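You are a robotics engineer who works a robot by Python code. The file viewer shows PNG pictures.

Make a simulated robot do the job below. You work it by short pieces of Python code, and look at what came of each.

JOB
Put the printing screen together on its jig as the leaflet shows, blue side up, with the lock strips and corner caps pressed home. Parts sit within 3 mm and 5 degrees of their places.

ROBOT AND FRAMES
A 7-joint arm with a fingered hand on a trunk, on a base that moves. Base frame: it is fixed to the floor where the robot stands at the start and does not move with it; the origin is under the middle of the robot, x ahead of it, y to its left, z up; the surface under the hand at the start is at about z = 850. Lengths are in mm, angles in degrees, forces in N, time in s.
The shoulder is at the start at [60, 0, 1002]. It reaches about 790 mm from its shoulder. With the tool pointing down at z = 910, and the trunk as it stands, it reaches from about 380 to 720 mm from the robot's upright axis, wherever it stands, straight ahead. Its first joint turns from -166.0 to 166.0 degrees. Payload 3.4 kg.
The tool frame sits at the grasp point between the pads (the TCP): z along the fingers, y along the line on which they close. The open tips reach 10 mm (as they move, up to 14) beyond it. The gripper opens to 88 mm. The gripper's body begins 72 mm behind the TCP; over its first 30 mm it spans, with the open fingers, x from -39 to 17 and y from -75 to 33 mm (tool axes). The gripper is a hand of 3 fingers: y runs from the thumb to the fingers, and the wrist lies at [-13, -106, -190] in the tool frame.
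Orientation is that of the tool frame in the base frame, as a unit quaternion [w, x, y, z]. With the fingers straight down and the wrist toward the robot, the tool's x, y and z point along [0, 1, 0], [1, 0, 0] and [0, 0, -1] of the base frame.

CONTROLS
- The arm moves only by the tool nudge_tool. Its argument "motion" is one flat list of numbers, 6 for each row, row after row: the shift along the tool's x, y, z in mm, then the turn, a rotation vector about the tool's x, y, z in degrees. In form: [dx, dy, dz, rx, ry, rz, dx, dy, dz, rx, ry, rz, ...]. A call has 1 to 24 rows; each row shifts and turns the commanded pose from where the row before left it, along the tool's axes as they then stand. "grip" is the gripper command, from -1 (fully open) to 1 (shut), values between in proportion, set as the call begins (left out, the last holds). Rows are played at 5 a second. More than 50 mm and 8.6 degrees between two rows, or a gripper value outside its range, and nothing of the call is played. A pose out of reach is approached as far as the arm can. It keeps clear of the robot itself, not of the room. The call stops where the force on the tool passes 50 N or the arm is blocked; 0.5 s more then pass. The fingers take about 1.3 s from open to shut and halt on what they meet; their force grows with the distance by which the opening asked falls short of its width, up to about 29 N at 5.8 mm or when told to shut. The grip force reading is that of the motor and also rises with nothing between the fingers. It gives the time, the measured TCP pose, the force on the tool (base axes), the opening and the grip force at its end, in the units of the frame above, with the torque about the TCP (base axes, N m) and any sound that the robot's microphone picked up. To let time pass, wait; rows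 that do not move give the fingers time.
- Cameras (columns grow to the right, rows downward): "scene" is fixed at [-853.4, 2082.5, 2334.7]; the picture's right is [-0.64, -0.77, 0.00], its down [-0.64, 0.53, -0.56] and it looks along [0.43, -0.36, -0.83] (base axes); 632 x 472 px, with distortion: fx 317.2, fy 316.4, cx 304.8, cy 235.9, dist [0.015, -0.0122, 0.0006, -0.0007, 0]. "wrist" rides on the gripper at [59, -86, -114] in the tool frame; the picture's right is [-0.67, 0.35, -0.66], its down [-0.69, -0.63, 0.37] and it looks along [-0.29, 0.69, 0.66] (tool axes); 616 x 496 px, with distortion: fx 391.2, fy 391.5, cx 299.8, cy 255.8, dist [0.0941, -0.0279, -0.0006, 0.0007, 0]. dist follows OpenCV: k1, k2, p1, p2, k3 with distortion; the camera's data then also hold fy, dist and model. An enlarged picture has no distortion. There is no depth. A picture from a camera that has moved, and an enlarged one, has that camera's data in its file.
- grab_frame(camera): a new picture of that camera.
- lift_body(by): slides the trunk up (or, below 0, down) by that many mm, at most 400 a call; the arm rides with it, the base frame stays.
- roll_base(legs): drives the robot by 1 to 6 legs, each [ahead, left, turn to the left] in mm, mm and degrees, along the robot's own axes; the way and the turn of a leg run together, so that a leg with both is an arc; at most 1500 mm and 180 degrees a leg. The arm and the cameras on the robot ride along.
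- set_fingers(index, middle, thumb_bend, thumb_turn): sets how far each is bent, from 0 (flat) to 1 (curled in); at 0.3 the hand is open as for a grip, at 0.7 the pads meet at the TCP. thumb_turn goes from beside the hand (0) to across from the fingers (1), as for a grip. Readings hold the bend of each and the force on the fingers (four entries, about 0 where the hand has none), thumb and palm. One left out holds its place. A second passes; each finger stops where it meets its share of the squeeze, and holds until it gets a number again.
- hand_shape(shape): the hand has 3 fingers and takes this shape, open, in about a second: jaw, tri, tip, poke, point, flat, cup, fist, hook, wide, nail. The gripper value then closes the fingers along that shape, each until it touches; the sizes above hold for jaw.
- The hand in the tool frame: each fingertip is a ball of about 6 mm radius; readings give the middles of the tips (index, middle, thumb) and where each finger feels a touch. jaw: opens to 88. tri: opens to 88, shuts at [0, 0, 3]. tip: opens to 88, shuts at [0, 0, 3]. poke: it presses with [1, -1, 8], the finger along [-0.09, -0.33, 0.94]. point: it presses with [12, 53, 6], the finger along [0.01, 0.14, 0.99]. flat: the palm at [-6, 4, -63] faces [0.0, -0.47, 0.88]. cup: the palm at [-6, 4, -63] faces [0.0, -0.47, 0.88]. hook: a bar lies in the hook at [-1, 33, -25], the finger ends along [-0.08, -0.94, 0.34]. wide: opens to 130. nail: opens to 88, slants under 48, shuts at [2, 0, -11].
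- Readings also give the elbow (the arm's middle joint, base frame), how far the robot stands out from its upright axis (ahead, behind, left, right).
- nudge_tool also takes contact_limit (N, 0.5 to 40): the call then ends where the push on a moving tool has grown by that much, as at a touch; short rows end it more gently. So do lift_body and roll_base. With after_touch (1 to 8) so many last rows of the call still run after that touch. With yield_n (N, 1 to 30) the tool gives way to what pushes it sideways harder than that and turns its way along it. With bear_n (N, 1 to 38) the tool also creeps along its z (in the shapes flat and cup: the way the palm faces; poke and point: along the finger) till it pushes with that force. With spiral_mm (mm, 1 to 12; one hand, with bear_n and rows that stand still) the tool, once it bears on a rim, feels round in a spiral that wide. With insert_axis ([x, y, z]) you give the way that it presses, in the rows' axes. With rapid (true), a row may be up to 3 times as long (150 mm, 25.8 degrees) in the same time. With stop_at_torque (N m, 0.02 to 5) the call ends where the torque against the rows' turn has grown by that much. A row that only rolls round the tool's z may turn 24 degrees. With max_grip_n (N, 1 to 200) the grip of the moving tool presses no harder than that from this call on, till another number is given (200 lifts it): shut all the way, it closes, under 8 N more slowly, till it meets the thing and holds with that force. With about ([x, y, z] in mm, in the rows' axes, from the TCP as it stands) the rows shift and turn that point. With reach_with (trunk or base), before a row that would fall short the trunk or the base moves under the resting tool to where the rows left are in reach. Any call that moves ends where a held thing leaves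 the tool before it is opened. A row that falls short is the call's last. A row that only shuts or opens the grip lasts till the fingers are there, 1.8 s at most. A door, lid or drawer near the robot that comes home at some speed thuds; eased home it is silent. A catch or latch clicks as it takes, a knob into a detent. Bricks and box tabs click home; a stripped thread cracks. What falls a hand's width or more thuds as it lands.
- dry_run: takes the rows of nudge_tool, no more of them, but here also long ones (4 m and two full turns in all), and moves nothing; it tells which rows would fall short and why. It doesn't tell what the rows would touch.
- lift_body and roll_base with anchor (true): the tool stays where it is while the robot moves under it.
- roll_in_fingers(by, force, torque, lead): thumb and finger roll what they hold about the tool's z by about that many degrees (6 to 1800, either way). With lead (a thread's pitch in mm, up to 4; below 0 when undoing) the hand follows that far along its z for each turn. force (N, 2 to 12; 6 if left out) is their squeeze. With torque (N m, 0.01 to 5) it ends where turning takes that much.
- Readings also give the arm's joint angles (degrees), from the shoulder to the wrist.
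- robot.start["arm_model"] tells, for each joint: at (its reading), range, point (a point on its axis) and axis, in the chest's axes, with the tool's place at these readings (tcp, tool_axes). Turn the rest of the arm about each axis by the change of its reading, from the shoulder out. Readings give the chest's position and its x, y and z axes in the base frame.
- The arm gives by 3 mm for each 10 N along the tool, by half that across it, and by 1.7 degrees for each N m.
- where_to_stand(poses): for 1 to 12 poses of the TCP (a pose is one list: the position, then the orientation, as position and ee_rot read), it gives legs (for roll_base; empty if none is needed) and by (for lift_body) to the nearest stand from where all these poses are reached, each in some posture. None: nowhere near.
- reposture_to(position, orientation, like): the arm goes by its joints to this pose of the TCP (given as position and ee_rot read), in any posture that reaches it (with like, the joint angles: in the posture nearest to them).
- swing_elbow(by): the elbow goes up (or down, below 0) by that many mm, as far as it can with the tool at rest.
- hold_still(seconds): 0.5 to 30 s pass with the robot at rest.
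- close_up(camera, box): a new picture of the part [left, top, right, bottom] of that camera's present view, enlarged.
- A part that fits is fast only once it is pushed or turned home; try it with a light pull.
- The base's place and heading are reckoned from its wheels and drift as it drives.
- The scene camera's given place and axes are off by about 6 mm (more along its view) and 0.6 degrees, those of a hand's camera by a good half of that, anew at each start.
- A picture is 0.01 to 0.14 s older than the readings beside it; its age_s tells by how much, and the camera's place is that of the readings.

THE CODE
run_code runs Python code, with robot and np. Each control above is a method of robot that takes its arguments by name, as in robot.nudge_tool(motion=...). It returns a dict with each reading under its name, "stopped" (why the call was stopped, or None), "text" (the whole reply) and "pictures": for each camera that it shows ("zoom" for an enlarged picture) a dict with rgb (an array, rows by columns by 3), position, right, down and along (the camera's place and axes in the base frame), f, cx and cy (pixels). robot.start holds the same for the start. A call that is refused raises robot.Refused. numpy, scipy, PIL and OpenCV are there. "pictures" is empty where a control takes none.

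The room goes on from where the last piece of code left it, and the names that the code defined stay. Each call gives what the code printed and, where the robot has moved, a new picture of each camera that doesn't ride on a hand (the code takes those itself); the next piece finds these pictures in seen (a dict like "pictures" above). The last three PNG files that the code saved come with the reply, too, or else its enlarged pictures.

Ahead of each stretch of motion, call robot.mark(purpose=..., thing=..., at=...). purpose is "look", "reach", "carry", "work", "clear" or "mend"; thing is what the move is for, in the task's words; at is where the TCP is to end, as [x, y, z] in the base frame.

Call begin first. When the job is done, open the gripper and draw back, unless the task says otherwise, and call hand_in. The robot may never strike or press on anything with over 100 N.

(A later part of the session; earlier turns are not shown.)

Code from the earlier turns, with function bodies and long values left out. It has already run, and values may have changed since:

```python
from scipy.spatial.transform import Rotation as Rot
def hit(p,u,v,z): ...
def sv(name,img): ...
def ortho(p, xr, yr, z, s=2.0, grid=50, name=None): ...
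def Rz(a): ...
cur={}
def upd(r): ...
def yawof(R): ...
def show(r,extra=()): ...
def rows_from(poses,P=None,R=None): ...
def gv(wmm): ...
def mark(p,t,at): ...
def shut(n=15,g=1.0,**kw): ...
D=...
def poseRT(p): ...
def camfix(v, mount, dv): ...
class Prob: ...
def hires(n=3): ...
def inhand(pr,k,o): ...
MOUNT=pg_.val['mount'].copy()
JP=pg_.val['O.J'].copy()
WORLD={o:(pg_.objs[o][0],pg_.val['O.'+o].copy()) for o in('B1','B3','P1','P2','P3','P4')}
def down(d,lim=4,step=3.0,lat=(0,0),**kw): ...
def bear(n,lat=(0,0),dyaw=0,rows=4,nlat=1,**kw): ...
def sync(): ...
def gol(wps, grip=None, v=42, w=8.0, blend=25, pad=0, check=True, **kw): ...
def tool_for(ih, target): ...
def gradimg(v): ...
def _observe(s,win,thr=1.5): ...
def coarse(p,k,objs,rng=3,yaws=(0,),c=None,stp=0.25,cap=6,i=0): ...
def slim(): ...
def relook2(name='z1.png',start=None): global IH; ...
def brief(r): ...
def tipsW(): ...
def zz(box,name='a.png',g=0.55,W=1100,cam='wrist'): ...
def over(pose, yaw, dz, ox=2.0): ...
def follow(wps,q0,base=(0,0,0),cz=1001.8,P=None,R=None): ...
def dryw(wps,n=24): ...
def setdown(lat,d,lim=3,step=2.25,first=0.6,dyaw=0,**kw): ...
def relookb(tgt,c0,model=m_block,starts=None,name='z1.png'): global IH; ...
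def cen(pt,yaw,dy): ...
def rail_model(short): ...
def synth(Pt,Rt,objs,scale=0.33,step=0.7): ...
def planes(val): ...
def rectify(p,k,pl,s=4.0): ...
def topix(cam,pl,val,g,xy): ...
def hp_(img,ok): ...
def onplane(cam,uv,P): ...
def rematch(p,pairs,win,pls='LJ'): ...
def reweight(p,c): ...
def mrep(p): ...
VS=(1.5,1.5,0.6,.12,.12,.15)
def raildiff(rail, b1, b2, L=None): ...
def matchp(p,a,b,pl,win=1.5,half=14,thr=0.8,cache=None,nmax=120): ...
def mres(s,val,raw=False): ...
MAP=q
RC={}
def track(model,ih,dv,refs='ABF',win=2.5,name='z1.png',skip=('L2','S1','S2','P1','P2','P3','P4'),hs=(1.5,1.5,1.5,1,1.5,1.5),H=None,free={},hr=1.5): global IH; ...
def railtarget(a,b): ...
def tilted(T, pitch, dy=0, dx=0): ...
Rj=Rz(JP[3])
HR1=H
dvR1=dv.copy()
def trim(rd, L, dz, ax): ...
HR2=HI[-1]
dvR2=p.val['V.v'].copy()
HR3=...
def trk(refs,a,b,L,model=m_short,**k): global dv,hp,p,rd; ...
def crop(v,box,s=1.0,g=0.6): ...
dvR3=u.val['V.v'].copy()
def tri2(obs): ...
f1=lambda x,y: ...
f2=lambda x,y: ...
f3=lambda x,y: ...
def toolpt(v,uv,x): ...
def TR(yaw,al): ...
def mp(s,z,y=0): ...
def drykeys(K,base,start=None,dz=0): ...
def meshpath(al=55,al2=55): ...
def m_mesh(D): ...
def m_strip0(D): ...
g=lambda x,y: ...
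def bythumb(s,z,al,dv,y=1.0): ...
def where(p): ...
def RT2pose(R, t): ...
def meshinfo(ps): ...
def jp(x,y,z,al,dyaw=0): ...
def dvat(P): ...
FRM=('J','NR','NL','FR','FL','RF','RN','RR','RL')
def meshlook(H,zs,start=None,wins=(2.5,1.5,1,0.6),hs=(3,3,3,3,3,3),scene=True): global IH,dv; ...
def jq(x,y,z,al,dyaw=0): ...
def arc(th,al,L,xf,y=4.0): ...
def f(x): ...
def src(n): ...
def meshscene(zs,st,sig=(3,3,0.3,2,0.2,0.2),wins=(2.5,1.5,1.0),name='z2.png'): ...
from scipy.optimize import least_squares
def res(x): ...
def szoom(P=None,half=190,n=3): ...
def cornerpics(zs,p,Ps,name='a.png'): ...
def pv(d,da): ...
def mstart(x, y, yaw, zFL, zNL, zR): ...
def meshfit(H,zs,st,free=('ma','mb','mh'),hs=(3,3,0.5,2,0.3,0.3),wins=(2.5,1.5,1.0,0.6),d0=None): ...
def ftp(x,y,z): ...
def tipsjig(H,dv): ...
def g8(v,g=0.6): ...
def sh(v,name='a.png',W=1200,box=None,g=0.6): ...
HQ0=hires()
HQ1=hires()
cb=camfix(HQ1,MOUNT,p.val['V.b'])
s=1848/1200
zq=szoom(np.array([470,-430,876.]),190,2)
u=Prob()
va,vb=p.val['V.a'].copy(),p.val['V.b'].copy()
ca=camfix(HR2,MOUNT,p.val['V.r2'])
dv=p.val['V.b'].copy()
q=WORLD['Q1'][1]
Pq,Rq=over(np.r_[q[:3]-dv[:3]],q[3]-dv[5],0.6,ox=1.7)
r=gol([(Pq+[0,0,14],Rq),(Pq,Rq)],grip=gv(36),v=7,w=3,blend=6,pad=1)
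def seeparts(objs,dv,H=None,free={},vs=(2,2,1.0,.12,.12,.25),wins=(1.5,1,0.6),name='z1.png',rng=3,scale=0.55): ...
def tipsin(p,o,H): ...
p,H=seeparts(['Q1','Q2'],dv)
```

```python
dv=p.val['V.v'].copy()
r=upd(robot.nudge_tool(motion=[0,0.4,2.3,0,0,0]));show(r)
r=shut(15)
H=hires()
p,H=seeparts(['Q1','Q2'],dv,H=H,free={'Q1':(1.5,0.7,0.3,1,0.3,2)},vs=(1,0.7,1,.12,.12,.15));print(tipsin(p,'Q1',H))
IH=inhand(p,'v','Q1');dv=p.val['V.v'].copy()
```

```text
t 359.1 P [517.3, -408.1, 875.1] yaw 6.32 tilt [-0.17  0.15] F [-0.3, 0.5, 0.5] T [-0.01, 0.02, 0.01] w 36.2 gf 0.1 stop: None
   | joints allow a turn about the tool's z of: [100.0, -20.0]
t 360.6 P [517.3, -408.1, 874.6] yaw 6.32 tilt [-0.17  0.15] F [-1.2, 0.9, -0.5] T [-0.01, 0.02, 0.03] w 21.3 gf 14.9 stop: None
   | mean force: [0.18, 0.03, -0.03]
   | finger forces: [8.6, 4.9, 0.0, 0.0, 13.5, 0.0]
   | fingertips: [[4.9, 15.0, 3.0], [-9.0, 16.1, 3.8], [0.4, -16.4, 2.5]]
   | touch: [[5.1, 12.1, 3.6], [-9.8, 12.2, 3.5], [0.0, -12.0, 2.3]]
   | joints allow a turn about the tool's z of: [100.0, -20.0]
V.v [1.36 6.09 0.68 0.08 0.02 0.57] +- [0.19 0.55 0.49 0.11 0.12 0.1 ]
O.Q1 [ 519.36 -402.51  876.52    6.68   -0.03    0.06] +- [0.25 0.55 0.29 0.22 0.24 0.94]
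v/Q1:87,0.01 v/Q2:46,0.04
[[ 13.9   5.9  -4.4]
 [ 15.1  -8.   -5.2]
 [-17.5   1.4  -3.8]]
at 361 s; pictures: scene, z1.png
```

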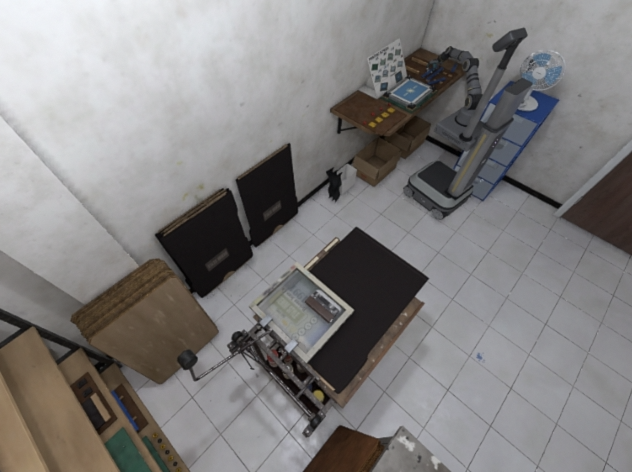

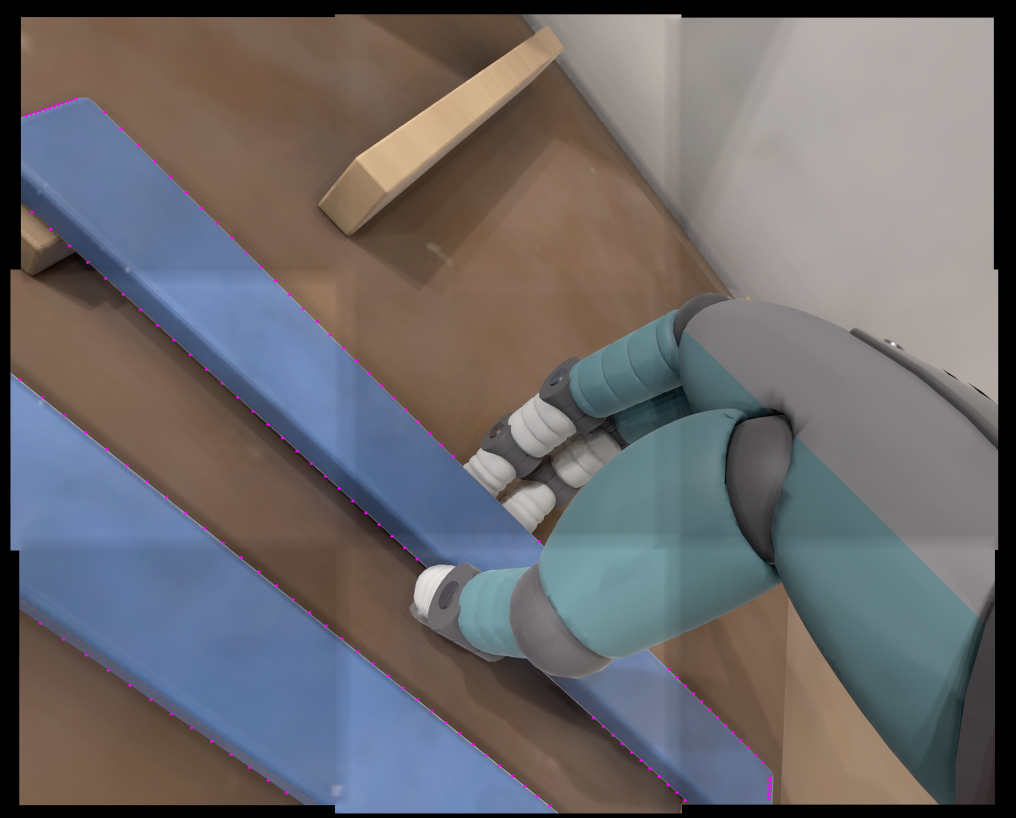

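```python
del WORLD['Q1']
ZH=892.2+8.1   # strip top when home
tg=np.r_[WORLD['RF'][1][:2],915.0,WORLD['RF'][1][3]]
Pt,Rt=tool_for(IH,tg)
dj=np.array([-0.6,3.8,0.2,0,0,0.45])
Pt=Pt-dj[:3];Rt=Rz(-dj[5])@Rt
Pc,Rc=sync();print(Pt,yawof(Rt))
mark('carry','long lock strip',Pt)
W=[(Pc+[0,0,28],Rc),(np.array([520,-350,948.]),Rc),(Pt+[2,-22,33],Rt),(Pt,Rt)]
r=gol(W,v=36,w=5,blend=18)
print(r['fingertips'],r['finger forces'])
H=hires();sh(H,'a.png')
```

```text
[532.97 -19.19 913.45] 7.034616275011678
t 364.1 P [534.9, -15.2, 912.3] yaw 7.22 tilt [ 0.02 -0.32] F [-0.4, 0.7, -0.5] T [0.02, 0.04, -0.01] w 19.9 gf 15.3 stop: None
   | touch: [[5.9, 10.4, 3.2], [-9.1, 11.4, 3.4], [0.3, -13.0, 2.0]]
   | joints allow a turn about the tool's z of: [70.0, -70.0]
   aim [532.97 -19.19 913.45] rows 14 joints [-19.2, 33.2, -7.0, 77.5, 0.4, 32.3, 5.7]
[[5.8, 15.0, 3.4], [-9.7, 15.5, 2.8], [0.4, -16.4, 2.5]] [8.4, 5.0, 0.0, 0.1, 13.4, 0.1]
at 364 s; pictures: scene, a.png
```

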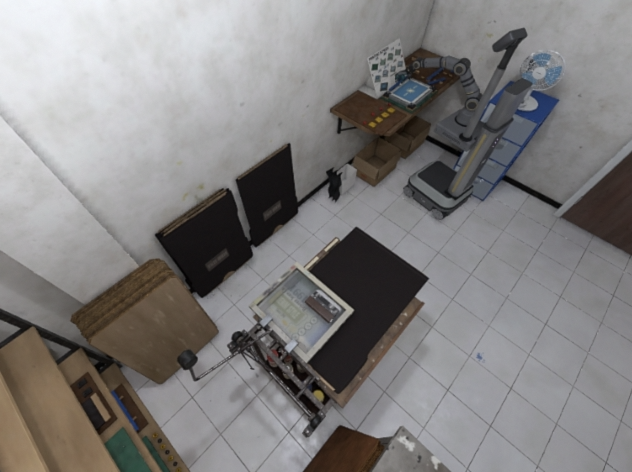

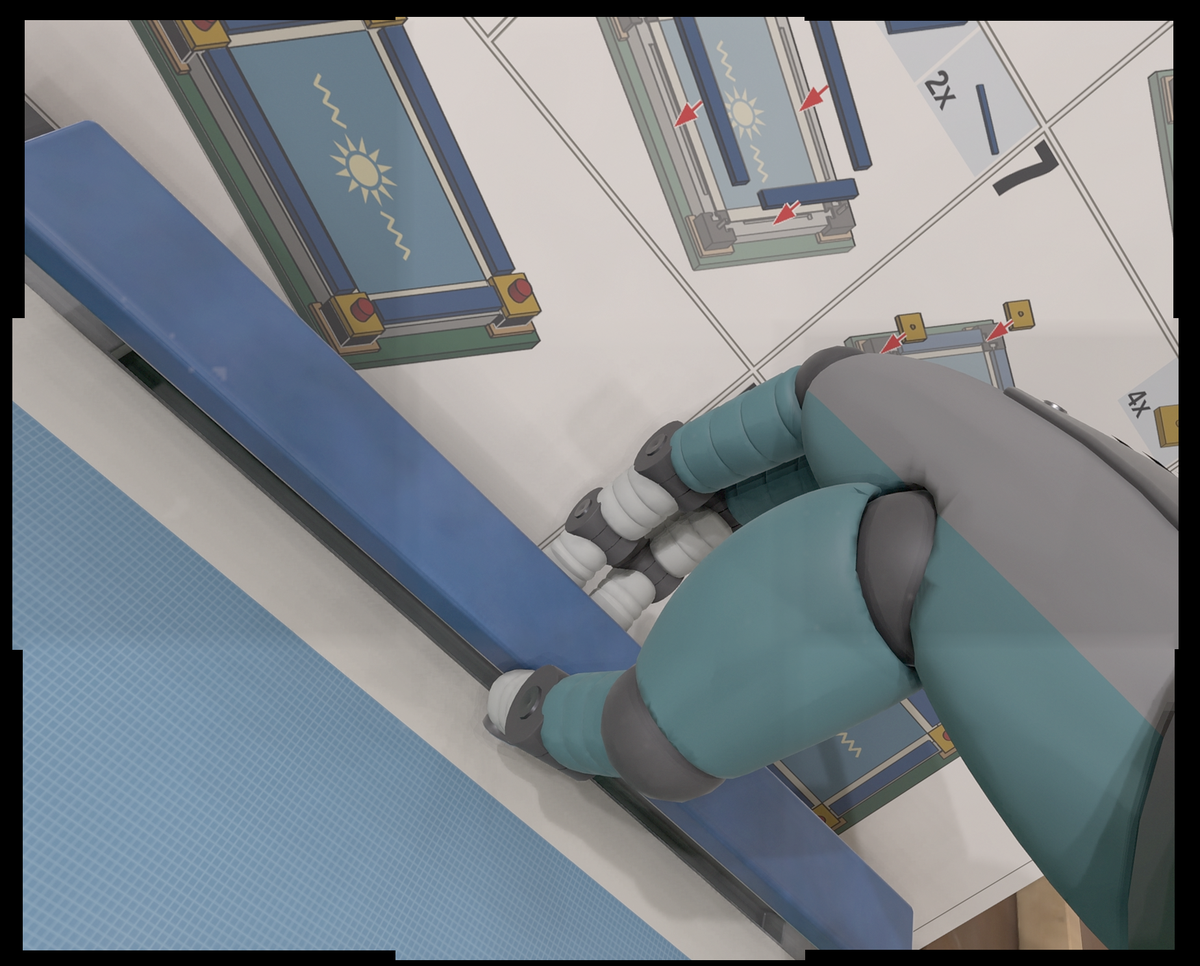

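```python
def track2(model,ih,dv,refs='ABF',win=3.5,name='z1.png',objs=None,hs=(1.5,1.0,0.7,1,1.5,2),H=None,free={},hr=1.5,pls='L',hy=(-1,-.5,0,.5,1),rng=0,wins=(1.2,0.7)):
    global IH
    H=hires() if H is None else H
    p=Prob();p.view('v',H,VS);p.val['V.v']=np.array(dv,float);p.pri['V.v'][:]=np.array(dv)
    for k in refs:p.views[k]=MAP.views[k];p.par('V.'+k,MAP.val['V.'+k],0)
    for o,(m,ps) in WORLD.items():
        if (objs is None and np.abs(Rz(-JP[3])@(ps[:3]-JP[:3]))[1]<190) or (objs is not None and o in objs):p.obj(o,m,ps,sig=free.get(o,0),views=['v'])
    if model is not None:
        c=camfix(H,MOUNT,np.array(dv,float));C=np.stack([c['right'],c['down'],c['along']],1)
        p.obj('held',model,RT2pose(C@ih[0],c['position']+C@ih[1]),sig=hs,views=['v'])
    cache=dict(RC);p.mt=[]
    for k in refs:
        for pl in pls:
            m=matchp(p,k,'v',pl,win,cache=cache,thr=0.8 if pl=='L' else 0.7)
            if m is not None:p.mt.append(m)
    x0=p.val['V.v'].copy()
    if p.mt:
        def f(x):
            v=dict(p.val);v['V.v']=x;return np.r_[mres(p,v),(x-p.pri['V.v'])/p.sig['V.v']]
        p.val['V.v']=least_squares(f,x0,loss='cauchy',f_scale=1.5).x;p.extra.append(mres)
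    if rng:
        d=coarse(p,'v',[o for o in p.objs if o!='held' and o not in free],rng);p.val['V.v'][:2]-=d[:2];print('coarse',d)
    if model is not None:
        c=camfix(H,MOUNT,p.val['V.v']);C=np.stack([c['right'],c['down'],c['along']],1);p.val['O.held']=RT2pose(C@ih[0],c['position']+C@ih[1])
        if hr:
            d=coarse(p,'v',['held'],hr,hy,p.val['O.held']);p.val['O.held'][[0,1,3]]+=d
        p.pri['O.held']=p.val['O.held'].copy()
    if p.mt:reweight(p,0.4)
    p.solve(wins)
    if p.mt:reweight(p,0.25)
    p.solve((0.4,))
    if p.mt:mrep(p)
    p.report(('V.v','O.held')+tuple('O.'+o for o in free))
    if name:sv(name,p.draw('v',scale=0.6))
    slim()
    if model is not None:IH=inhand(p,'v','held');return p,p.val['O.held'].copy()
    return p,None
def striperr(hp,rail,L):
    # rib-foot offsets at both ends in the rail's axes: (across, along, top height over home)
    R,t=poseRT(hp);Rr,tr=poseRT(WORLD[rail][1]);out=[]
    for s in (1,-1):
        X=R@[0,s*L,-14]+t;d=Rz(-JP[3])@(X-tr);s2=np.sign((X-tr)@Rr[:,1]);d-=Rz(-JP[3])@(Rr[:,1]*s2*L);d[2]=X[2]+14-ZH;out.append(d)
    out=np.array(out);print('ends (jig x,y, height over home)',out.round(2).tolist());return out
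print(VS)
IH0=IH
p,hp=track2(m_strip0,IH,dj,H=H,free={'M':(0.7,0.5,0.3,0.1,0,0)})
dv=p.val['V.v'].copy();se=striperr(hp,'RF',100)
```

```text
(1.5, 1.5, 0.6, 0.12, 0.12, 0.15)
A-v/L:23,0.01 B-v/L:120,0.01 F-v/L:85,0.03
V.v [-0.74  4.53  0.51  0.02 -0.04  0.38] +- [0.08 0.09 0.14 0.04 0.07 0.05]
O.M [423.65 -30.23 892.19   7.54   0.07  -0.1 ] +- [0.19 0.5  0.29 0.07 0.   0.  ]
O.held [534.15 -12.18 914.69   7.89  -0.39   0.31] +- [0.23 0.58 0.4  0.24 0.26 0.99]
v/FL:4,0.24 v/RF:43,0.16 v/M:78,0.12 v/held:86,0.04
ends (jig x,y, height over home) [[0.14, 3.88, 13.78], [1.96, 3.89, 15.0]]
at 364 s; pictures: z1.png
```

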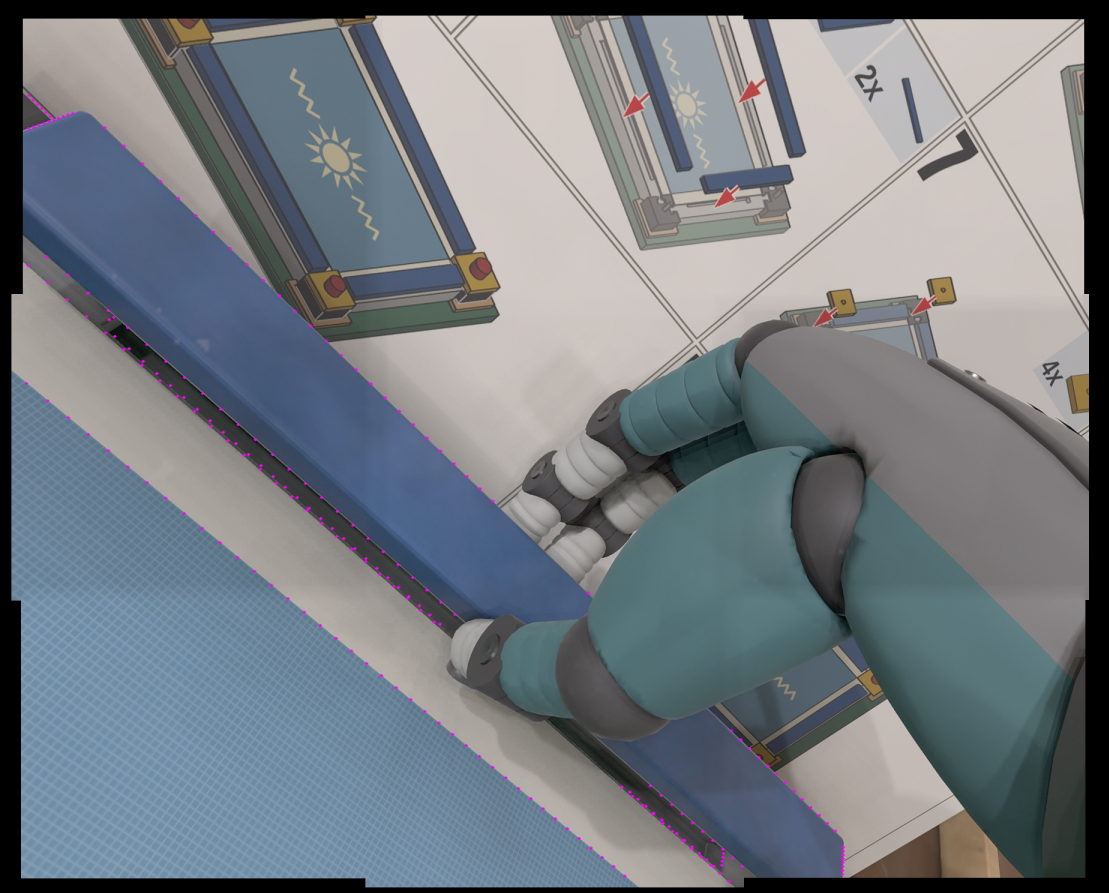

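```python
def strim(se,L,dz,ax=1,tilt=0):
    s_=-se[:,:2].mean(0)
    if ax==1:
        sg=1 if (poseRT(hp)[0][:,1]@Rj[:,1])>0 else -1
        dy=sg*np.degrees((se[0,0]-se[1,0])/(2*L))
    else:
        sg=1 if (poseRT(hp)[0][:,1]@Rj[:,0])>0 else -1
        dy=-sg*np.degrees((se[0,1]-se[1,1])/(2*L))
    Pc,Rc=sync();print('trim',s_,dy)
    R=Rz(dy)@Rc
    if tilt:R=Rot.from_rotvec(poseRT(hp)[0][:,0]*-tilt*(se[0,2]-se[1,2])/(2*L)).as_matrix()@R
    m=rows_from([(Pc+0.5*(Rj@[s_[0],s_[1],dz]),R),(Pc+Rj@[s_[0],s_[1],dz],R)],Pc,Rc)+[0.0]*6
    r=upd(robot.nudge_tool(motion=m));show(r);return r
print(sync()[0],cur['P'])
mark('carry','long lock strip',cur['P']+[-0.5,-4,-14])
r=strim(se,100,-2.5,tilt=0.7)
p,hp=track2(m_strip0,IH,dv,refs='BF',hs=(1,0.5,0.5,1,1,1.5))
dv=p.val['V.v'].copy();se=striperr(hp,'RF',100)
```

```text
[532.86 -18.75 912.23] [534.9 -15.2 912.3]
trim [-1.05 -3.88] -0.521342410714507
t 365.0 P [534.3, -21.2, 909.4] yaw 6.73 tilt [0.32 0.02] F [-0.2, -0.1, -2.1] T [-0.01, 0.02, -0.02] w 19.9 gf 14.9 stop: None
   | touch: [[5.7, 10.8, 3.0], [-9.6, 11.7, 2.7], [-1.0, -12.9, 2.2]]
   | joints allow a turn about the tool's z of: [70.0, -70.0]
B-v/L:120,0.01 F-v/L:81,0.03
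V.v [-0.65  5.91  0.39  0.01 -0.    0.35] +- [0.09 0.09 0.16 0.05 0.08 0.05]
O.held [533.37 -16.35 911.81   7.43  -0.09   0.93] +- [0.2  0.39 0.32 0.18 0.22 0.82]
v/FR:6,0.11 v/FL:6,0.06 v/RF:40,0.09 v/M:78,0.14 v/held:86,0.04
ends (jig x,y, height over home) [[-0.51, -0.06, 11.56], [-0.31, -0.06, 11.46]]
at 365 s; pictures: scene, z1.png
```

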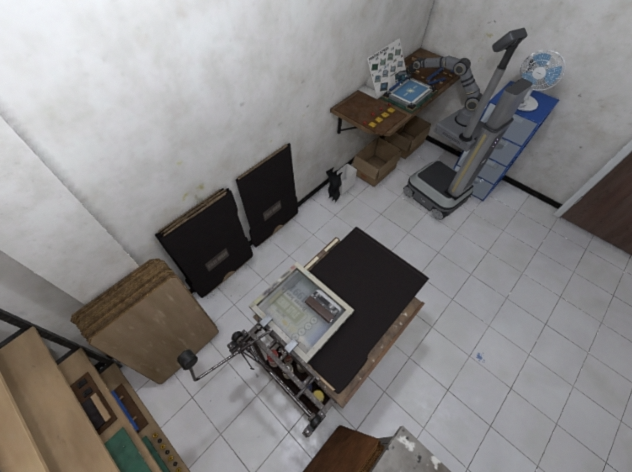

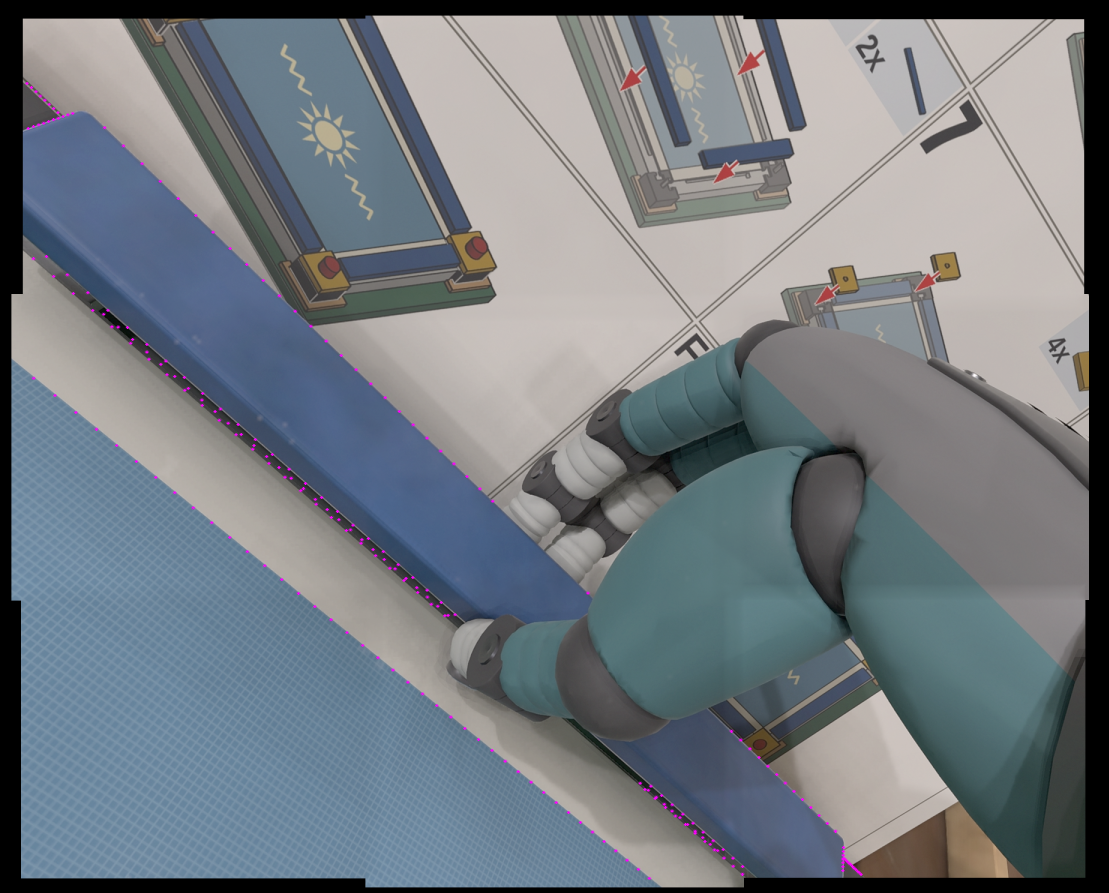

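```python
r=upd(robot.lift_body(by=-10,contact_limit=3));show(r);print(r['finger forces'])
p,hp=track2(m_strip0,IH,dv,refs='BF',hs=(1,0.5,0.5,1,1,1.5))
dv=p.val['V.v'].copy();se=striperr(hp,'RF',100)
```

```text
t 366.4 P [534.3, -22.1, 903.7] yaw 6.73 tilt [0.31 0.18] F [0.3, -0.4, -1.1] T [0.0, 0.0, 0.02] w 19.9 gf 14.7 stop: the force on the tool changed by as much as was asked; the commanded pose is now the measured one
   | touch: [[5.5, 11.5, 3.2], [-9.2, 12.0, 2.8], [0.6, -12.9, 1.8]]
   | stopped: the force on the tool changed by as much as was asked; the commanded pose is now the measured one
[8.6, 5.1, 0.0, 0.1, 13.7, 0.1]
B-v/L:119,0.03 F-v/L:79,0.04
V.v [-0.67  6.45 -0.76 -0.01 -0.01  0.34] +- [0.11 0.1  0.17 0.06 0.09 0.06]
O.held [533.79 -16.22 904.66   7.31  -0.42   1.84] +- [0.2  0.39 0.3  0.18 0.21 0.81]
v/FR:14,0.08 v/M:42,0.08 v/held:86,0.03
ends (jig x,y, height over home) [[-0.1, -0.03, 4.06], [-0.31, -0.03, 4.68]]
at 366 s; pictures: scene, z1.png
```

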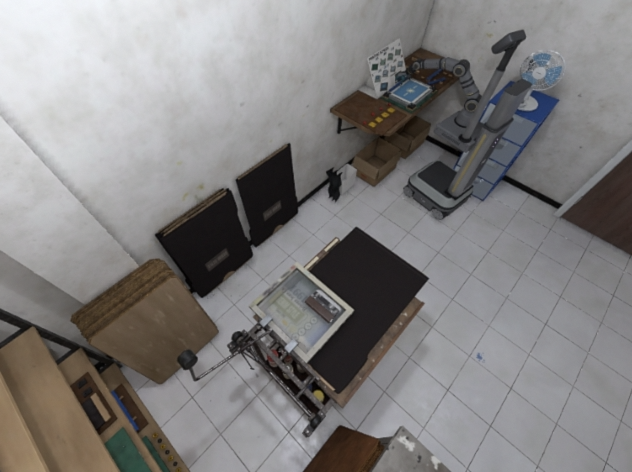

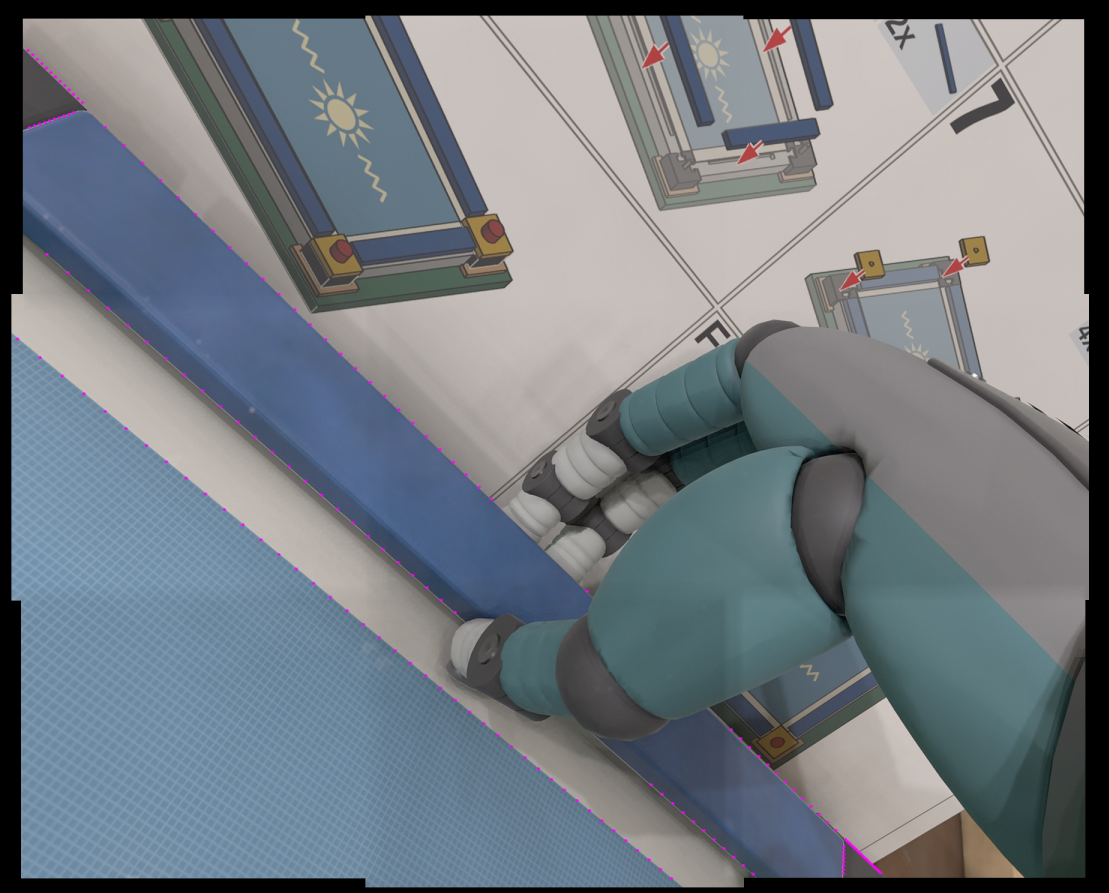

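```python
mark('work','long lock strip',cur['P']+[0,0,-4])
r=bear(7,rows=4);print(r['finger forces'],r['fingertips']);print(r['text'][-120:])
p,hp=track2(m_strip0,IH,dv,refs='BF',hs=(1,0.5,1.5,1,1,3))
dv=p.val['V.v'].copy();se=striperr(hp,'RF',100)
```

```text
t 367.6 P [533.9, -22.2, 903.4] yaw 6.81 tilt [0.4 0.1] F [1.2, 0.0, 7.6] T [0.02, 0.13, 0.0] w 19.9 gf 14.4 stop: None
   | mean force: [0.81, 0.13, 5.26]
   | touch: [[6.3, 11.7, 2.7], [-8.5, 11.6, 3.2], [0.7, -14.9, 5.0]]
   | joints allow a turn about the tool's z of: [70.0, -70.0]
[9.2, 5.7, 0.0, 0.0, 22.8, 0.1] [[5.8, 15.0, 3.4], [-9.7, 15.5, 2.8], [0.4, -16.4, 2.5]]
ition: [-92.9, -146.5, 970.5]
chest axes: [[0.9997, -0.0259, 0.0006], [0.0259, 0.9997, -0.0006], [-0.0005, 0.0006, 1.0]]
B-v/L:118,0.01 F-v/L:78,0.03
V.v [-0.81  6.45 -0.74  0.06 -0.07  0.33] +- [0.11 0.09 0.18 0.06 0.09 0.06]
O.held [533.56 -16.37 904.47   7.21  -0.37   2.92] +- [0.23 0.42 0.39 0.2  0.21 0.89]
v/FR:24,0.06 v/M:41,0.07 v/held:87,0.04
ends (jig x,y, height over home) [[-0.44, -0.11, 4.17], [-1.0, -0.11, 4.19]]
at 368 s; pictures: scene, z1.png
```

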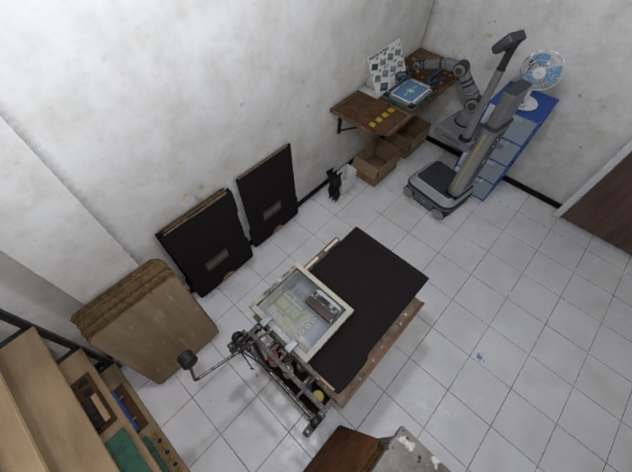

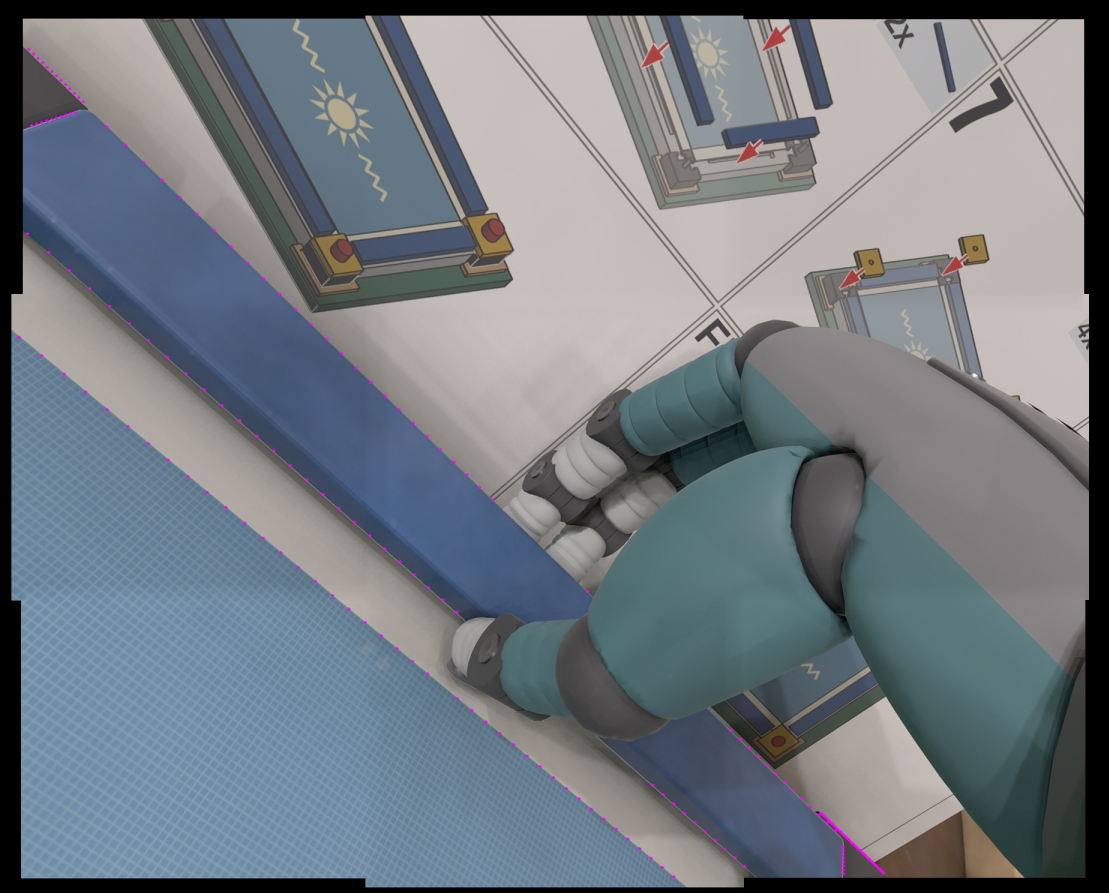

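```python
WORLD['QF']=(m_strip0,hp.copy())
Pc,Rc=sync();print(Pc,cur['P'])
P0=cur['P'].copy()
Pp=P0+Rj@np.array([-24.0,0,0]);Pp[2]=919.0
mark('work','long lock strip',Pp-[0,0,7])
ps=[(P0+[0,0,0.3],Rc),(P0+[0,0,1.0],Rc),(P0+[0,0,8],Rc),(P0+Rj@[-2,0,16],Rc),(P0+Rj@[-12,0,18.5],Rc),(Pp+Rj@[2,0,1.5],Rc),(Pp,Rc)]
r=upd(robot.nudge_tool(motion=rows_from(ps,Pc,Rc),grip=gv(33)));show(r);print(r['fingertips'])
p,_=track2(None,None,dv,refs='BF',free={'QF':(1,1,3,1,1.5,5)},wins=(3,2,1.2,0.7))
dv=p.val['V.v'].copy();hp=p.val['O.QF'].copy();se=striperr(hp,'RF',100);H=p.views['v'][0] if 'rgb' in p.views['v'][0] else None
print(tipsin(p,'QF',p.views['v'][0]))
```

```text
[532.87 -21.74 899.24] [533.9 -22.2 903.4]
t 369.4 P [510.2, -26.0, 918.5] yaw 6.65 tilt [0.32 0.02] F [0.6, 0.3, 0.9] T [-0.02, 0.02, 0.01] w 33.5 gf 0.1 stop: None
   | joints allow a turn about the tool's z of: [80.0, -80.0]
[[5.0, 21.9, 3.0], [-8.8, 21.5, 2.6], [0.0, -23.7, 2.1]]
B-v/L:120,0.02 F-v/L:87,0.03
V.v [-0.69  6.87 -0.57  0.03 -0.15  0.42] +- [0.09 0.12 0.14 0.04 0.06 0.05]
O.QF [533.61 -16.46 902.39   7.54  -0.44   2.65] +- [0.29 0.65 0.45 0.33 0.31 0.92]
v/FR:52,0.06 v/FL:27,0.13 v/M:42,0.07 v/QF:107,0.05
ends (jig x,y, height over home) [[-0.9, -0.23, 1.96], [-0.32, -0.23, 2.26]]
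[[ -3.1   5.5  12.4]
 [ -3.6  -8.3  12.6]
 [-48.7   0.9  11. ]]
at 369 s; pictures: scene, z1.png
```

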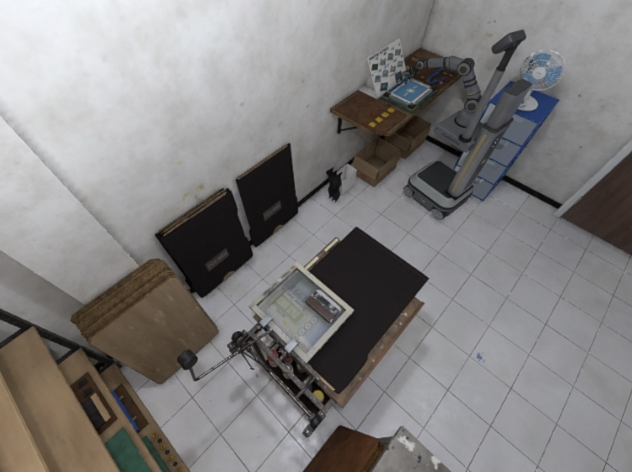

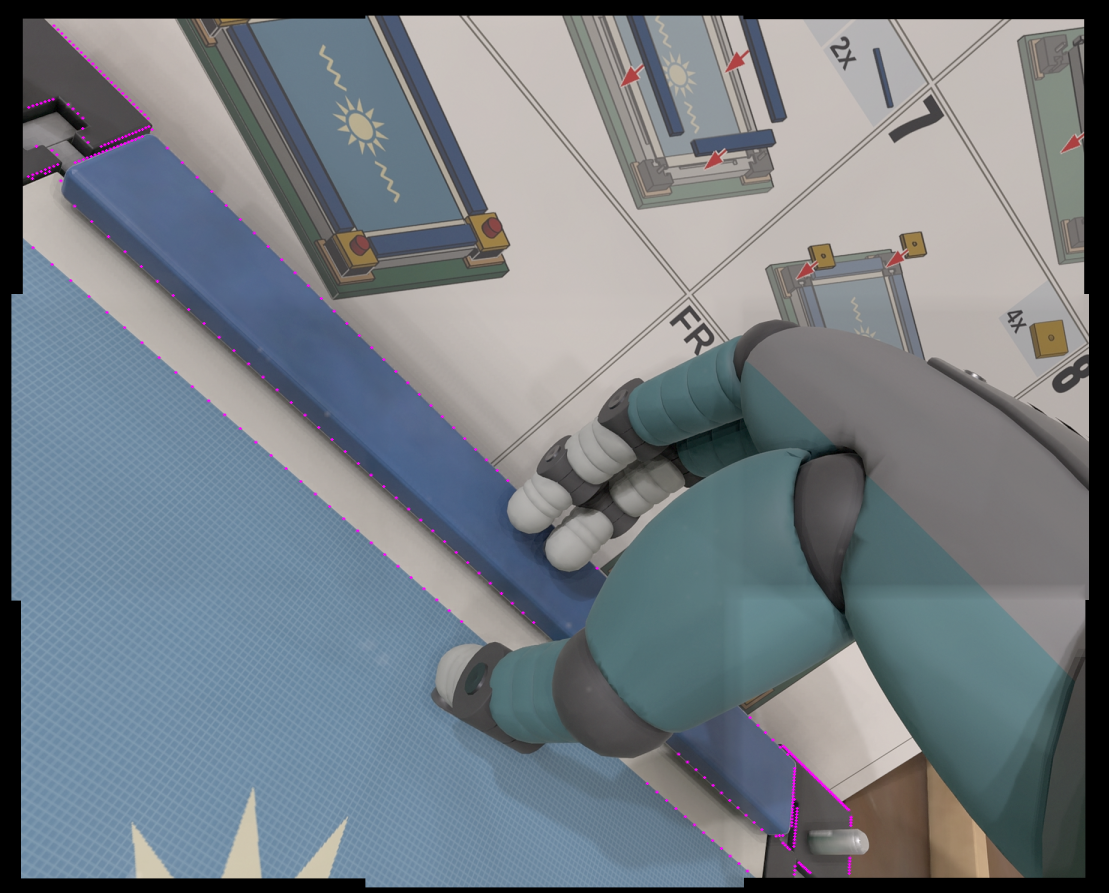

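```python
r=down(4.5,lim=3,step=2.25,lat=tuple((Rj@[1.0,0,0])[:2]))
r=bear(20,rows=6);print(r['finger forces'],r['fingertips']);print([k for k in r if k not in cur['r'] or 'sound' in k], [l for l in r['text'].split('\n') if 'sound' in l or 'click' in l])
p,_=track2(None,None,dv,refs='BF',free={'QF':(1,1,3,1,1.5,5)},wins=(3,2,1.2,0.7))
dv=p.val['V.v'].copy();hp=p.val['O.QF'].copy();se=striperr(hp,'RF',100)
print(tipsin(p,'QF',p.views['v'][0]))
```

```text
t 370.3 P [511.1, -24.6, 914.2] yaw 6.65 tilt [0.31 0.18] F [0.4, 0.5, -0.2] T [-0.01, 0.0, 0.01] w 33.5 gf 0.1 stop: None
   | joints allow a turn about the tool's z of: [80.0, -80.0]
t 372.4 P [512.2, -25.3, 912.3] yaw 6.56 tilt [ 0.83 -1.66] F [-2.4, -0.6, 22.2] T [0.16, -0.44, -0.04] w 30.9 gf 0.2 stop: None
   | mean force: [-0.53, -0.28, 15.67]
   | touch: [[7.4, 24.2, 9.8], [-9.9, 20.2, 10.0], -]
   | joints allow a turn about the tool's z of: [80.0, -80.0]
   | heard: snap
[17.1, 4.6, 0.1, 0.0, 0.1, 0.1] [[4.9, 21.0, 4.4], [-8.8, 21.5, 2.6], [0.0, -23.7, 2.1]]
[] []
B-v/L:120,0.02 F-v/L:84,0.03
V.v [-0.94  5.92 -0.62 -0.01 -0.08  0.42] +- [0.09 0.12 0.13 0.04 0.06 0.06]
O.QF [532.69 -16.57 901.21   7.73   0.03  -0.22] +- [0.27 0.62 0.41 0.32 0.3  0.89]
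v/FR:54,0.06 v/FL:30,0.09 v/M:48,0.05 v/QF:103,0.06
ends (jig x,y, height over home) [[-1.44, -0.19, 0.9], [-0.21, -0.19, 0.91]]
[[ -0.6   4.9   6.6]
 [ -0.3  -8.8   8.2]
 [-45.4   0.5   7.6]]
at 372 s; pictures: scene, z1.png
```

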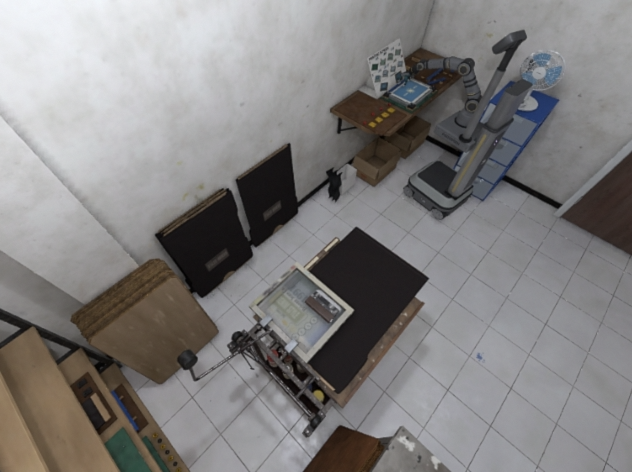

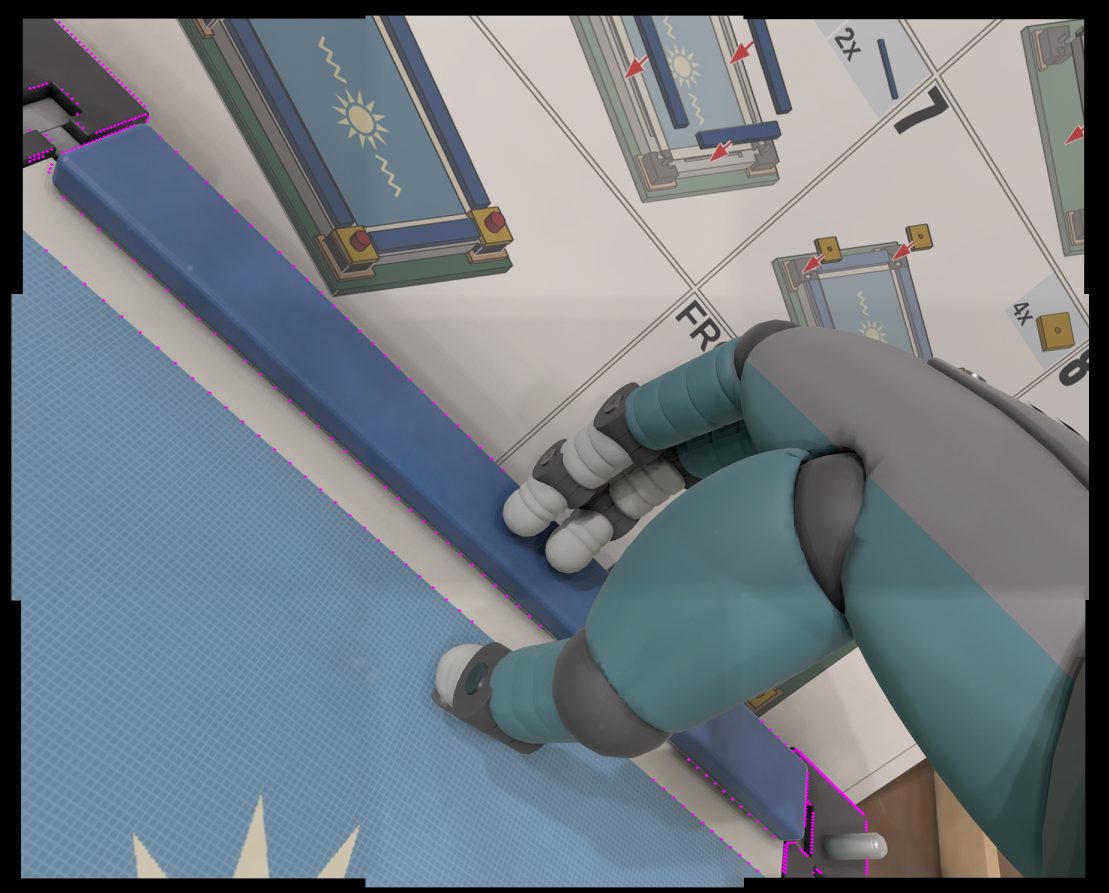

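```python
WORLD['QF']=(m_strip0,np.r_[WORLD['RF'][1][:2],ZH,WORLD['RF'][1][3],0,0])
cq=camfix(zq,np.zeros(6),np.array([-2.4,1,-1.6,0.05,0.01,-0.05]))
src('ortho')
ortho(cq,(300,600),(-700,-220),868,s=2.4,grid=50,name='a.png')
```

```text
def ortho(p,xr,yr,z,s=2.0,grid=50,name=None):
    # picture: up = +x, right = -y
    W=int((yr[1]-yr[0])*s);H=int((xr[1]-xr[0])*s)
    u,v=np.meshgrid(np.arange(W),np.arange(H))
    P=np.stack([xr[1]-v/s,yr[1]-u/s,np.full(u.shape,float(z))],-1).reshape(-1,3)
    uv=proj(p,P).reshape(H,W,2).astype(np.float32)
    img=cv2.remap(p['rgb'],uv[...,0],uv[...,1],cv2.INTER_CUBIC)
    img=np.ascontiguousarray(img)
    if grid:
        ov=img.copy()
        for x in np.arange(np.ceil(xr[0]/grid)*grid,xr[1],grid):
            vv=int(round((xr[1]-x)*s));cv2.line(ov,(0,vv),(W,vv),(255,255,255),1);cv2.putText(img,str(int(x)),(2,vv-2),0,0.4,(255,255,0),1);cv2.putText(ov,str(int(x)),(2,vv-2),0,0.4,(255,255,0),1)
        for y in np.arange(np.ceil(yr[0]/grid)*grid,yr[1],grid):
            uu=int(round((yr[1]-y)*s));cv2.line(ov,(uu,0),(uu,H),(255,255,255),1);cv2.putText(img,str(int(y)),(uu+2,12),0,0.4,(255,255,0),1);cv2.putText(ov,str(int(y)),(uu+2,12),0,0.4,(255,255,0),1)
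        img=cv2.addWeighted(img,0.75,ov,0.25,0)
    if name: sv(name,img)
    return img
at 372 s; pictures: a.png
```

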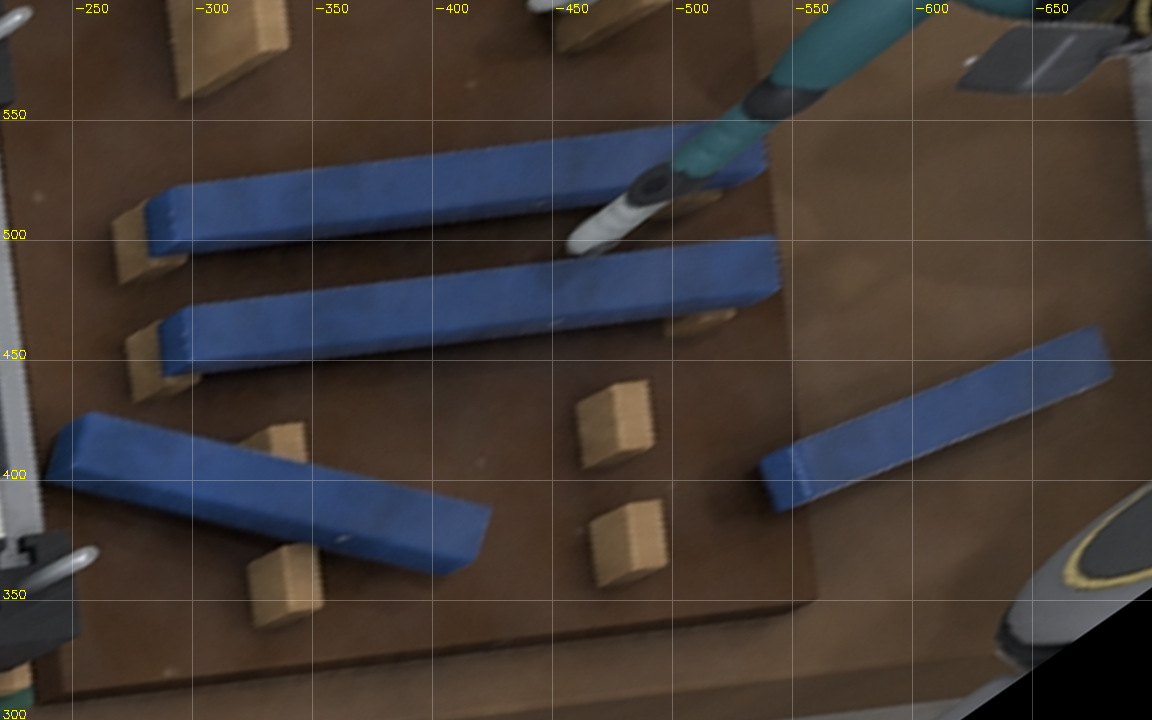

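```python
dq=np.array([1.5,5.8,0.3,0,0,0.57]);q=WORLD['Q2'][1]
Pq,Rq=over(np.r_[q[:3]-dq[:3]],q[3]-dq[5],-0.5,ox=1.7)
P0=cur['P'].copy();print(Pq,sync()[0])
mark('reach','long lock strip',Pq)
W=[(P0+[0,0,10],Rq),(P0+[-4,-25,28],Rq),(np.array([474,-330,935.]),Rq),(Pq+[0,0,32],Rq),(Pq+[0,0,12],Rq)]
r=gol(W,grip=gv(36),v=42,w=5,blend=16)
p,H=seeparts(['Q2'],dq,vs=(2,2,0.7,.12,.12,.2));print(tipsin(p,'Q2',H));HQ2=H;dvQ2=p.val['V.v'].copy()
```

```text
[ 466.44 -412.54  875.8 ] [511.29 -25.12 900.04]
t 375.5 P [465.6, -412.0, 886.7] yaw 6.32 tilt [0. 0.] F [-0.4, 0.7, -0.4] T [-0.01, 0.0, 0.02] w 36.8 gf 0.1 stop: None
   | joints allow a turn about the tool's z of: [120.0, -40.0]
   aim [ 466.44 -412.54  887.8 ] rows 12 joints [35.4, 37.4, 1.1, 73.6, 34.0, 45.3, -61.8]
V.v [2.47 5.77 0.1  0.01 0.   0.57] +- [0.26 0.32 0.4  0.11 0.12 0.09]
v/Q2:95,0.02
[[ 23.8   7.2   7.2]
 [ 24.2  -6.7   7.7]
 [-24.5   2.5   8.3]]
at 376 s; pictures: scene, z1.png
```

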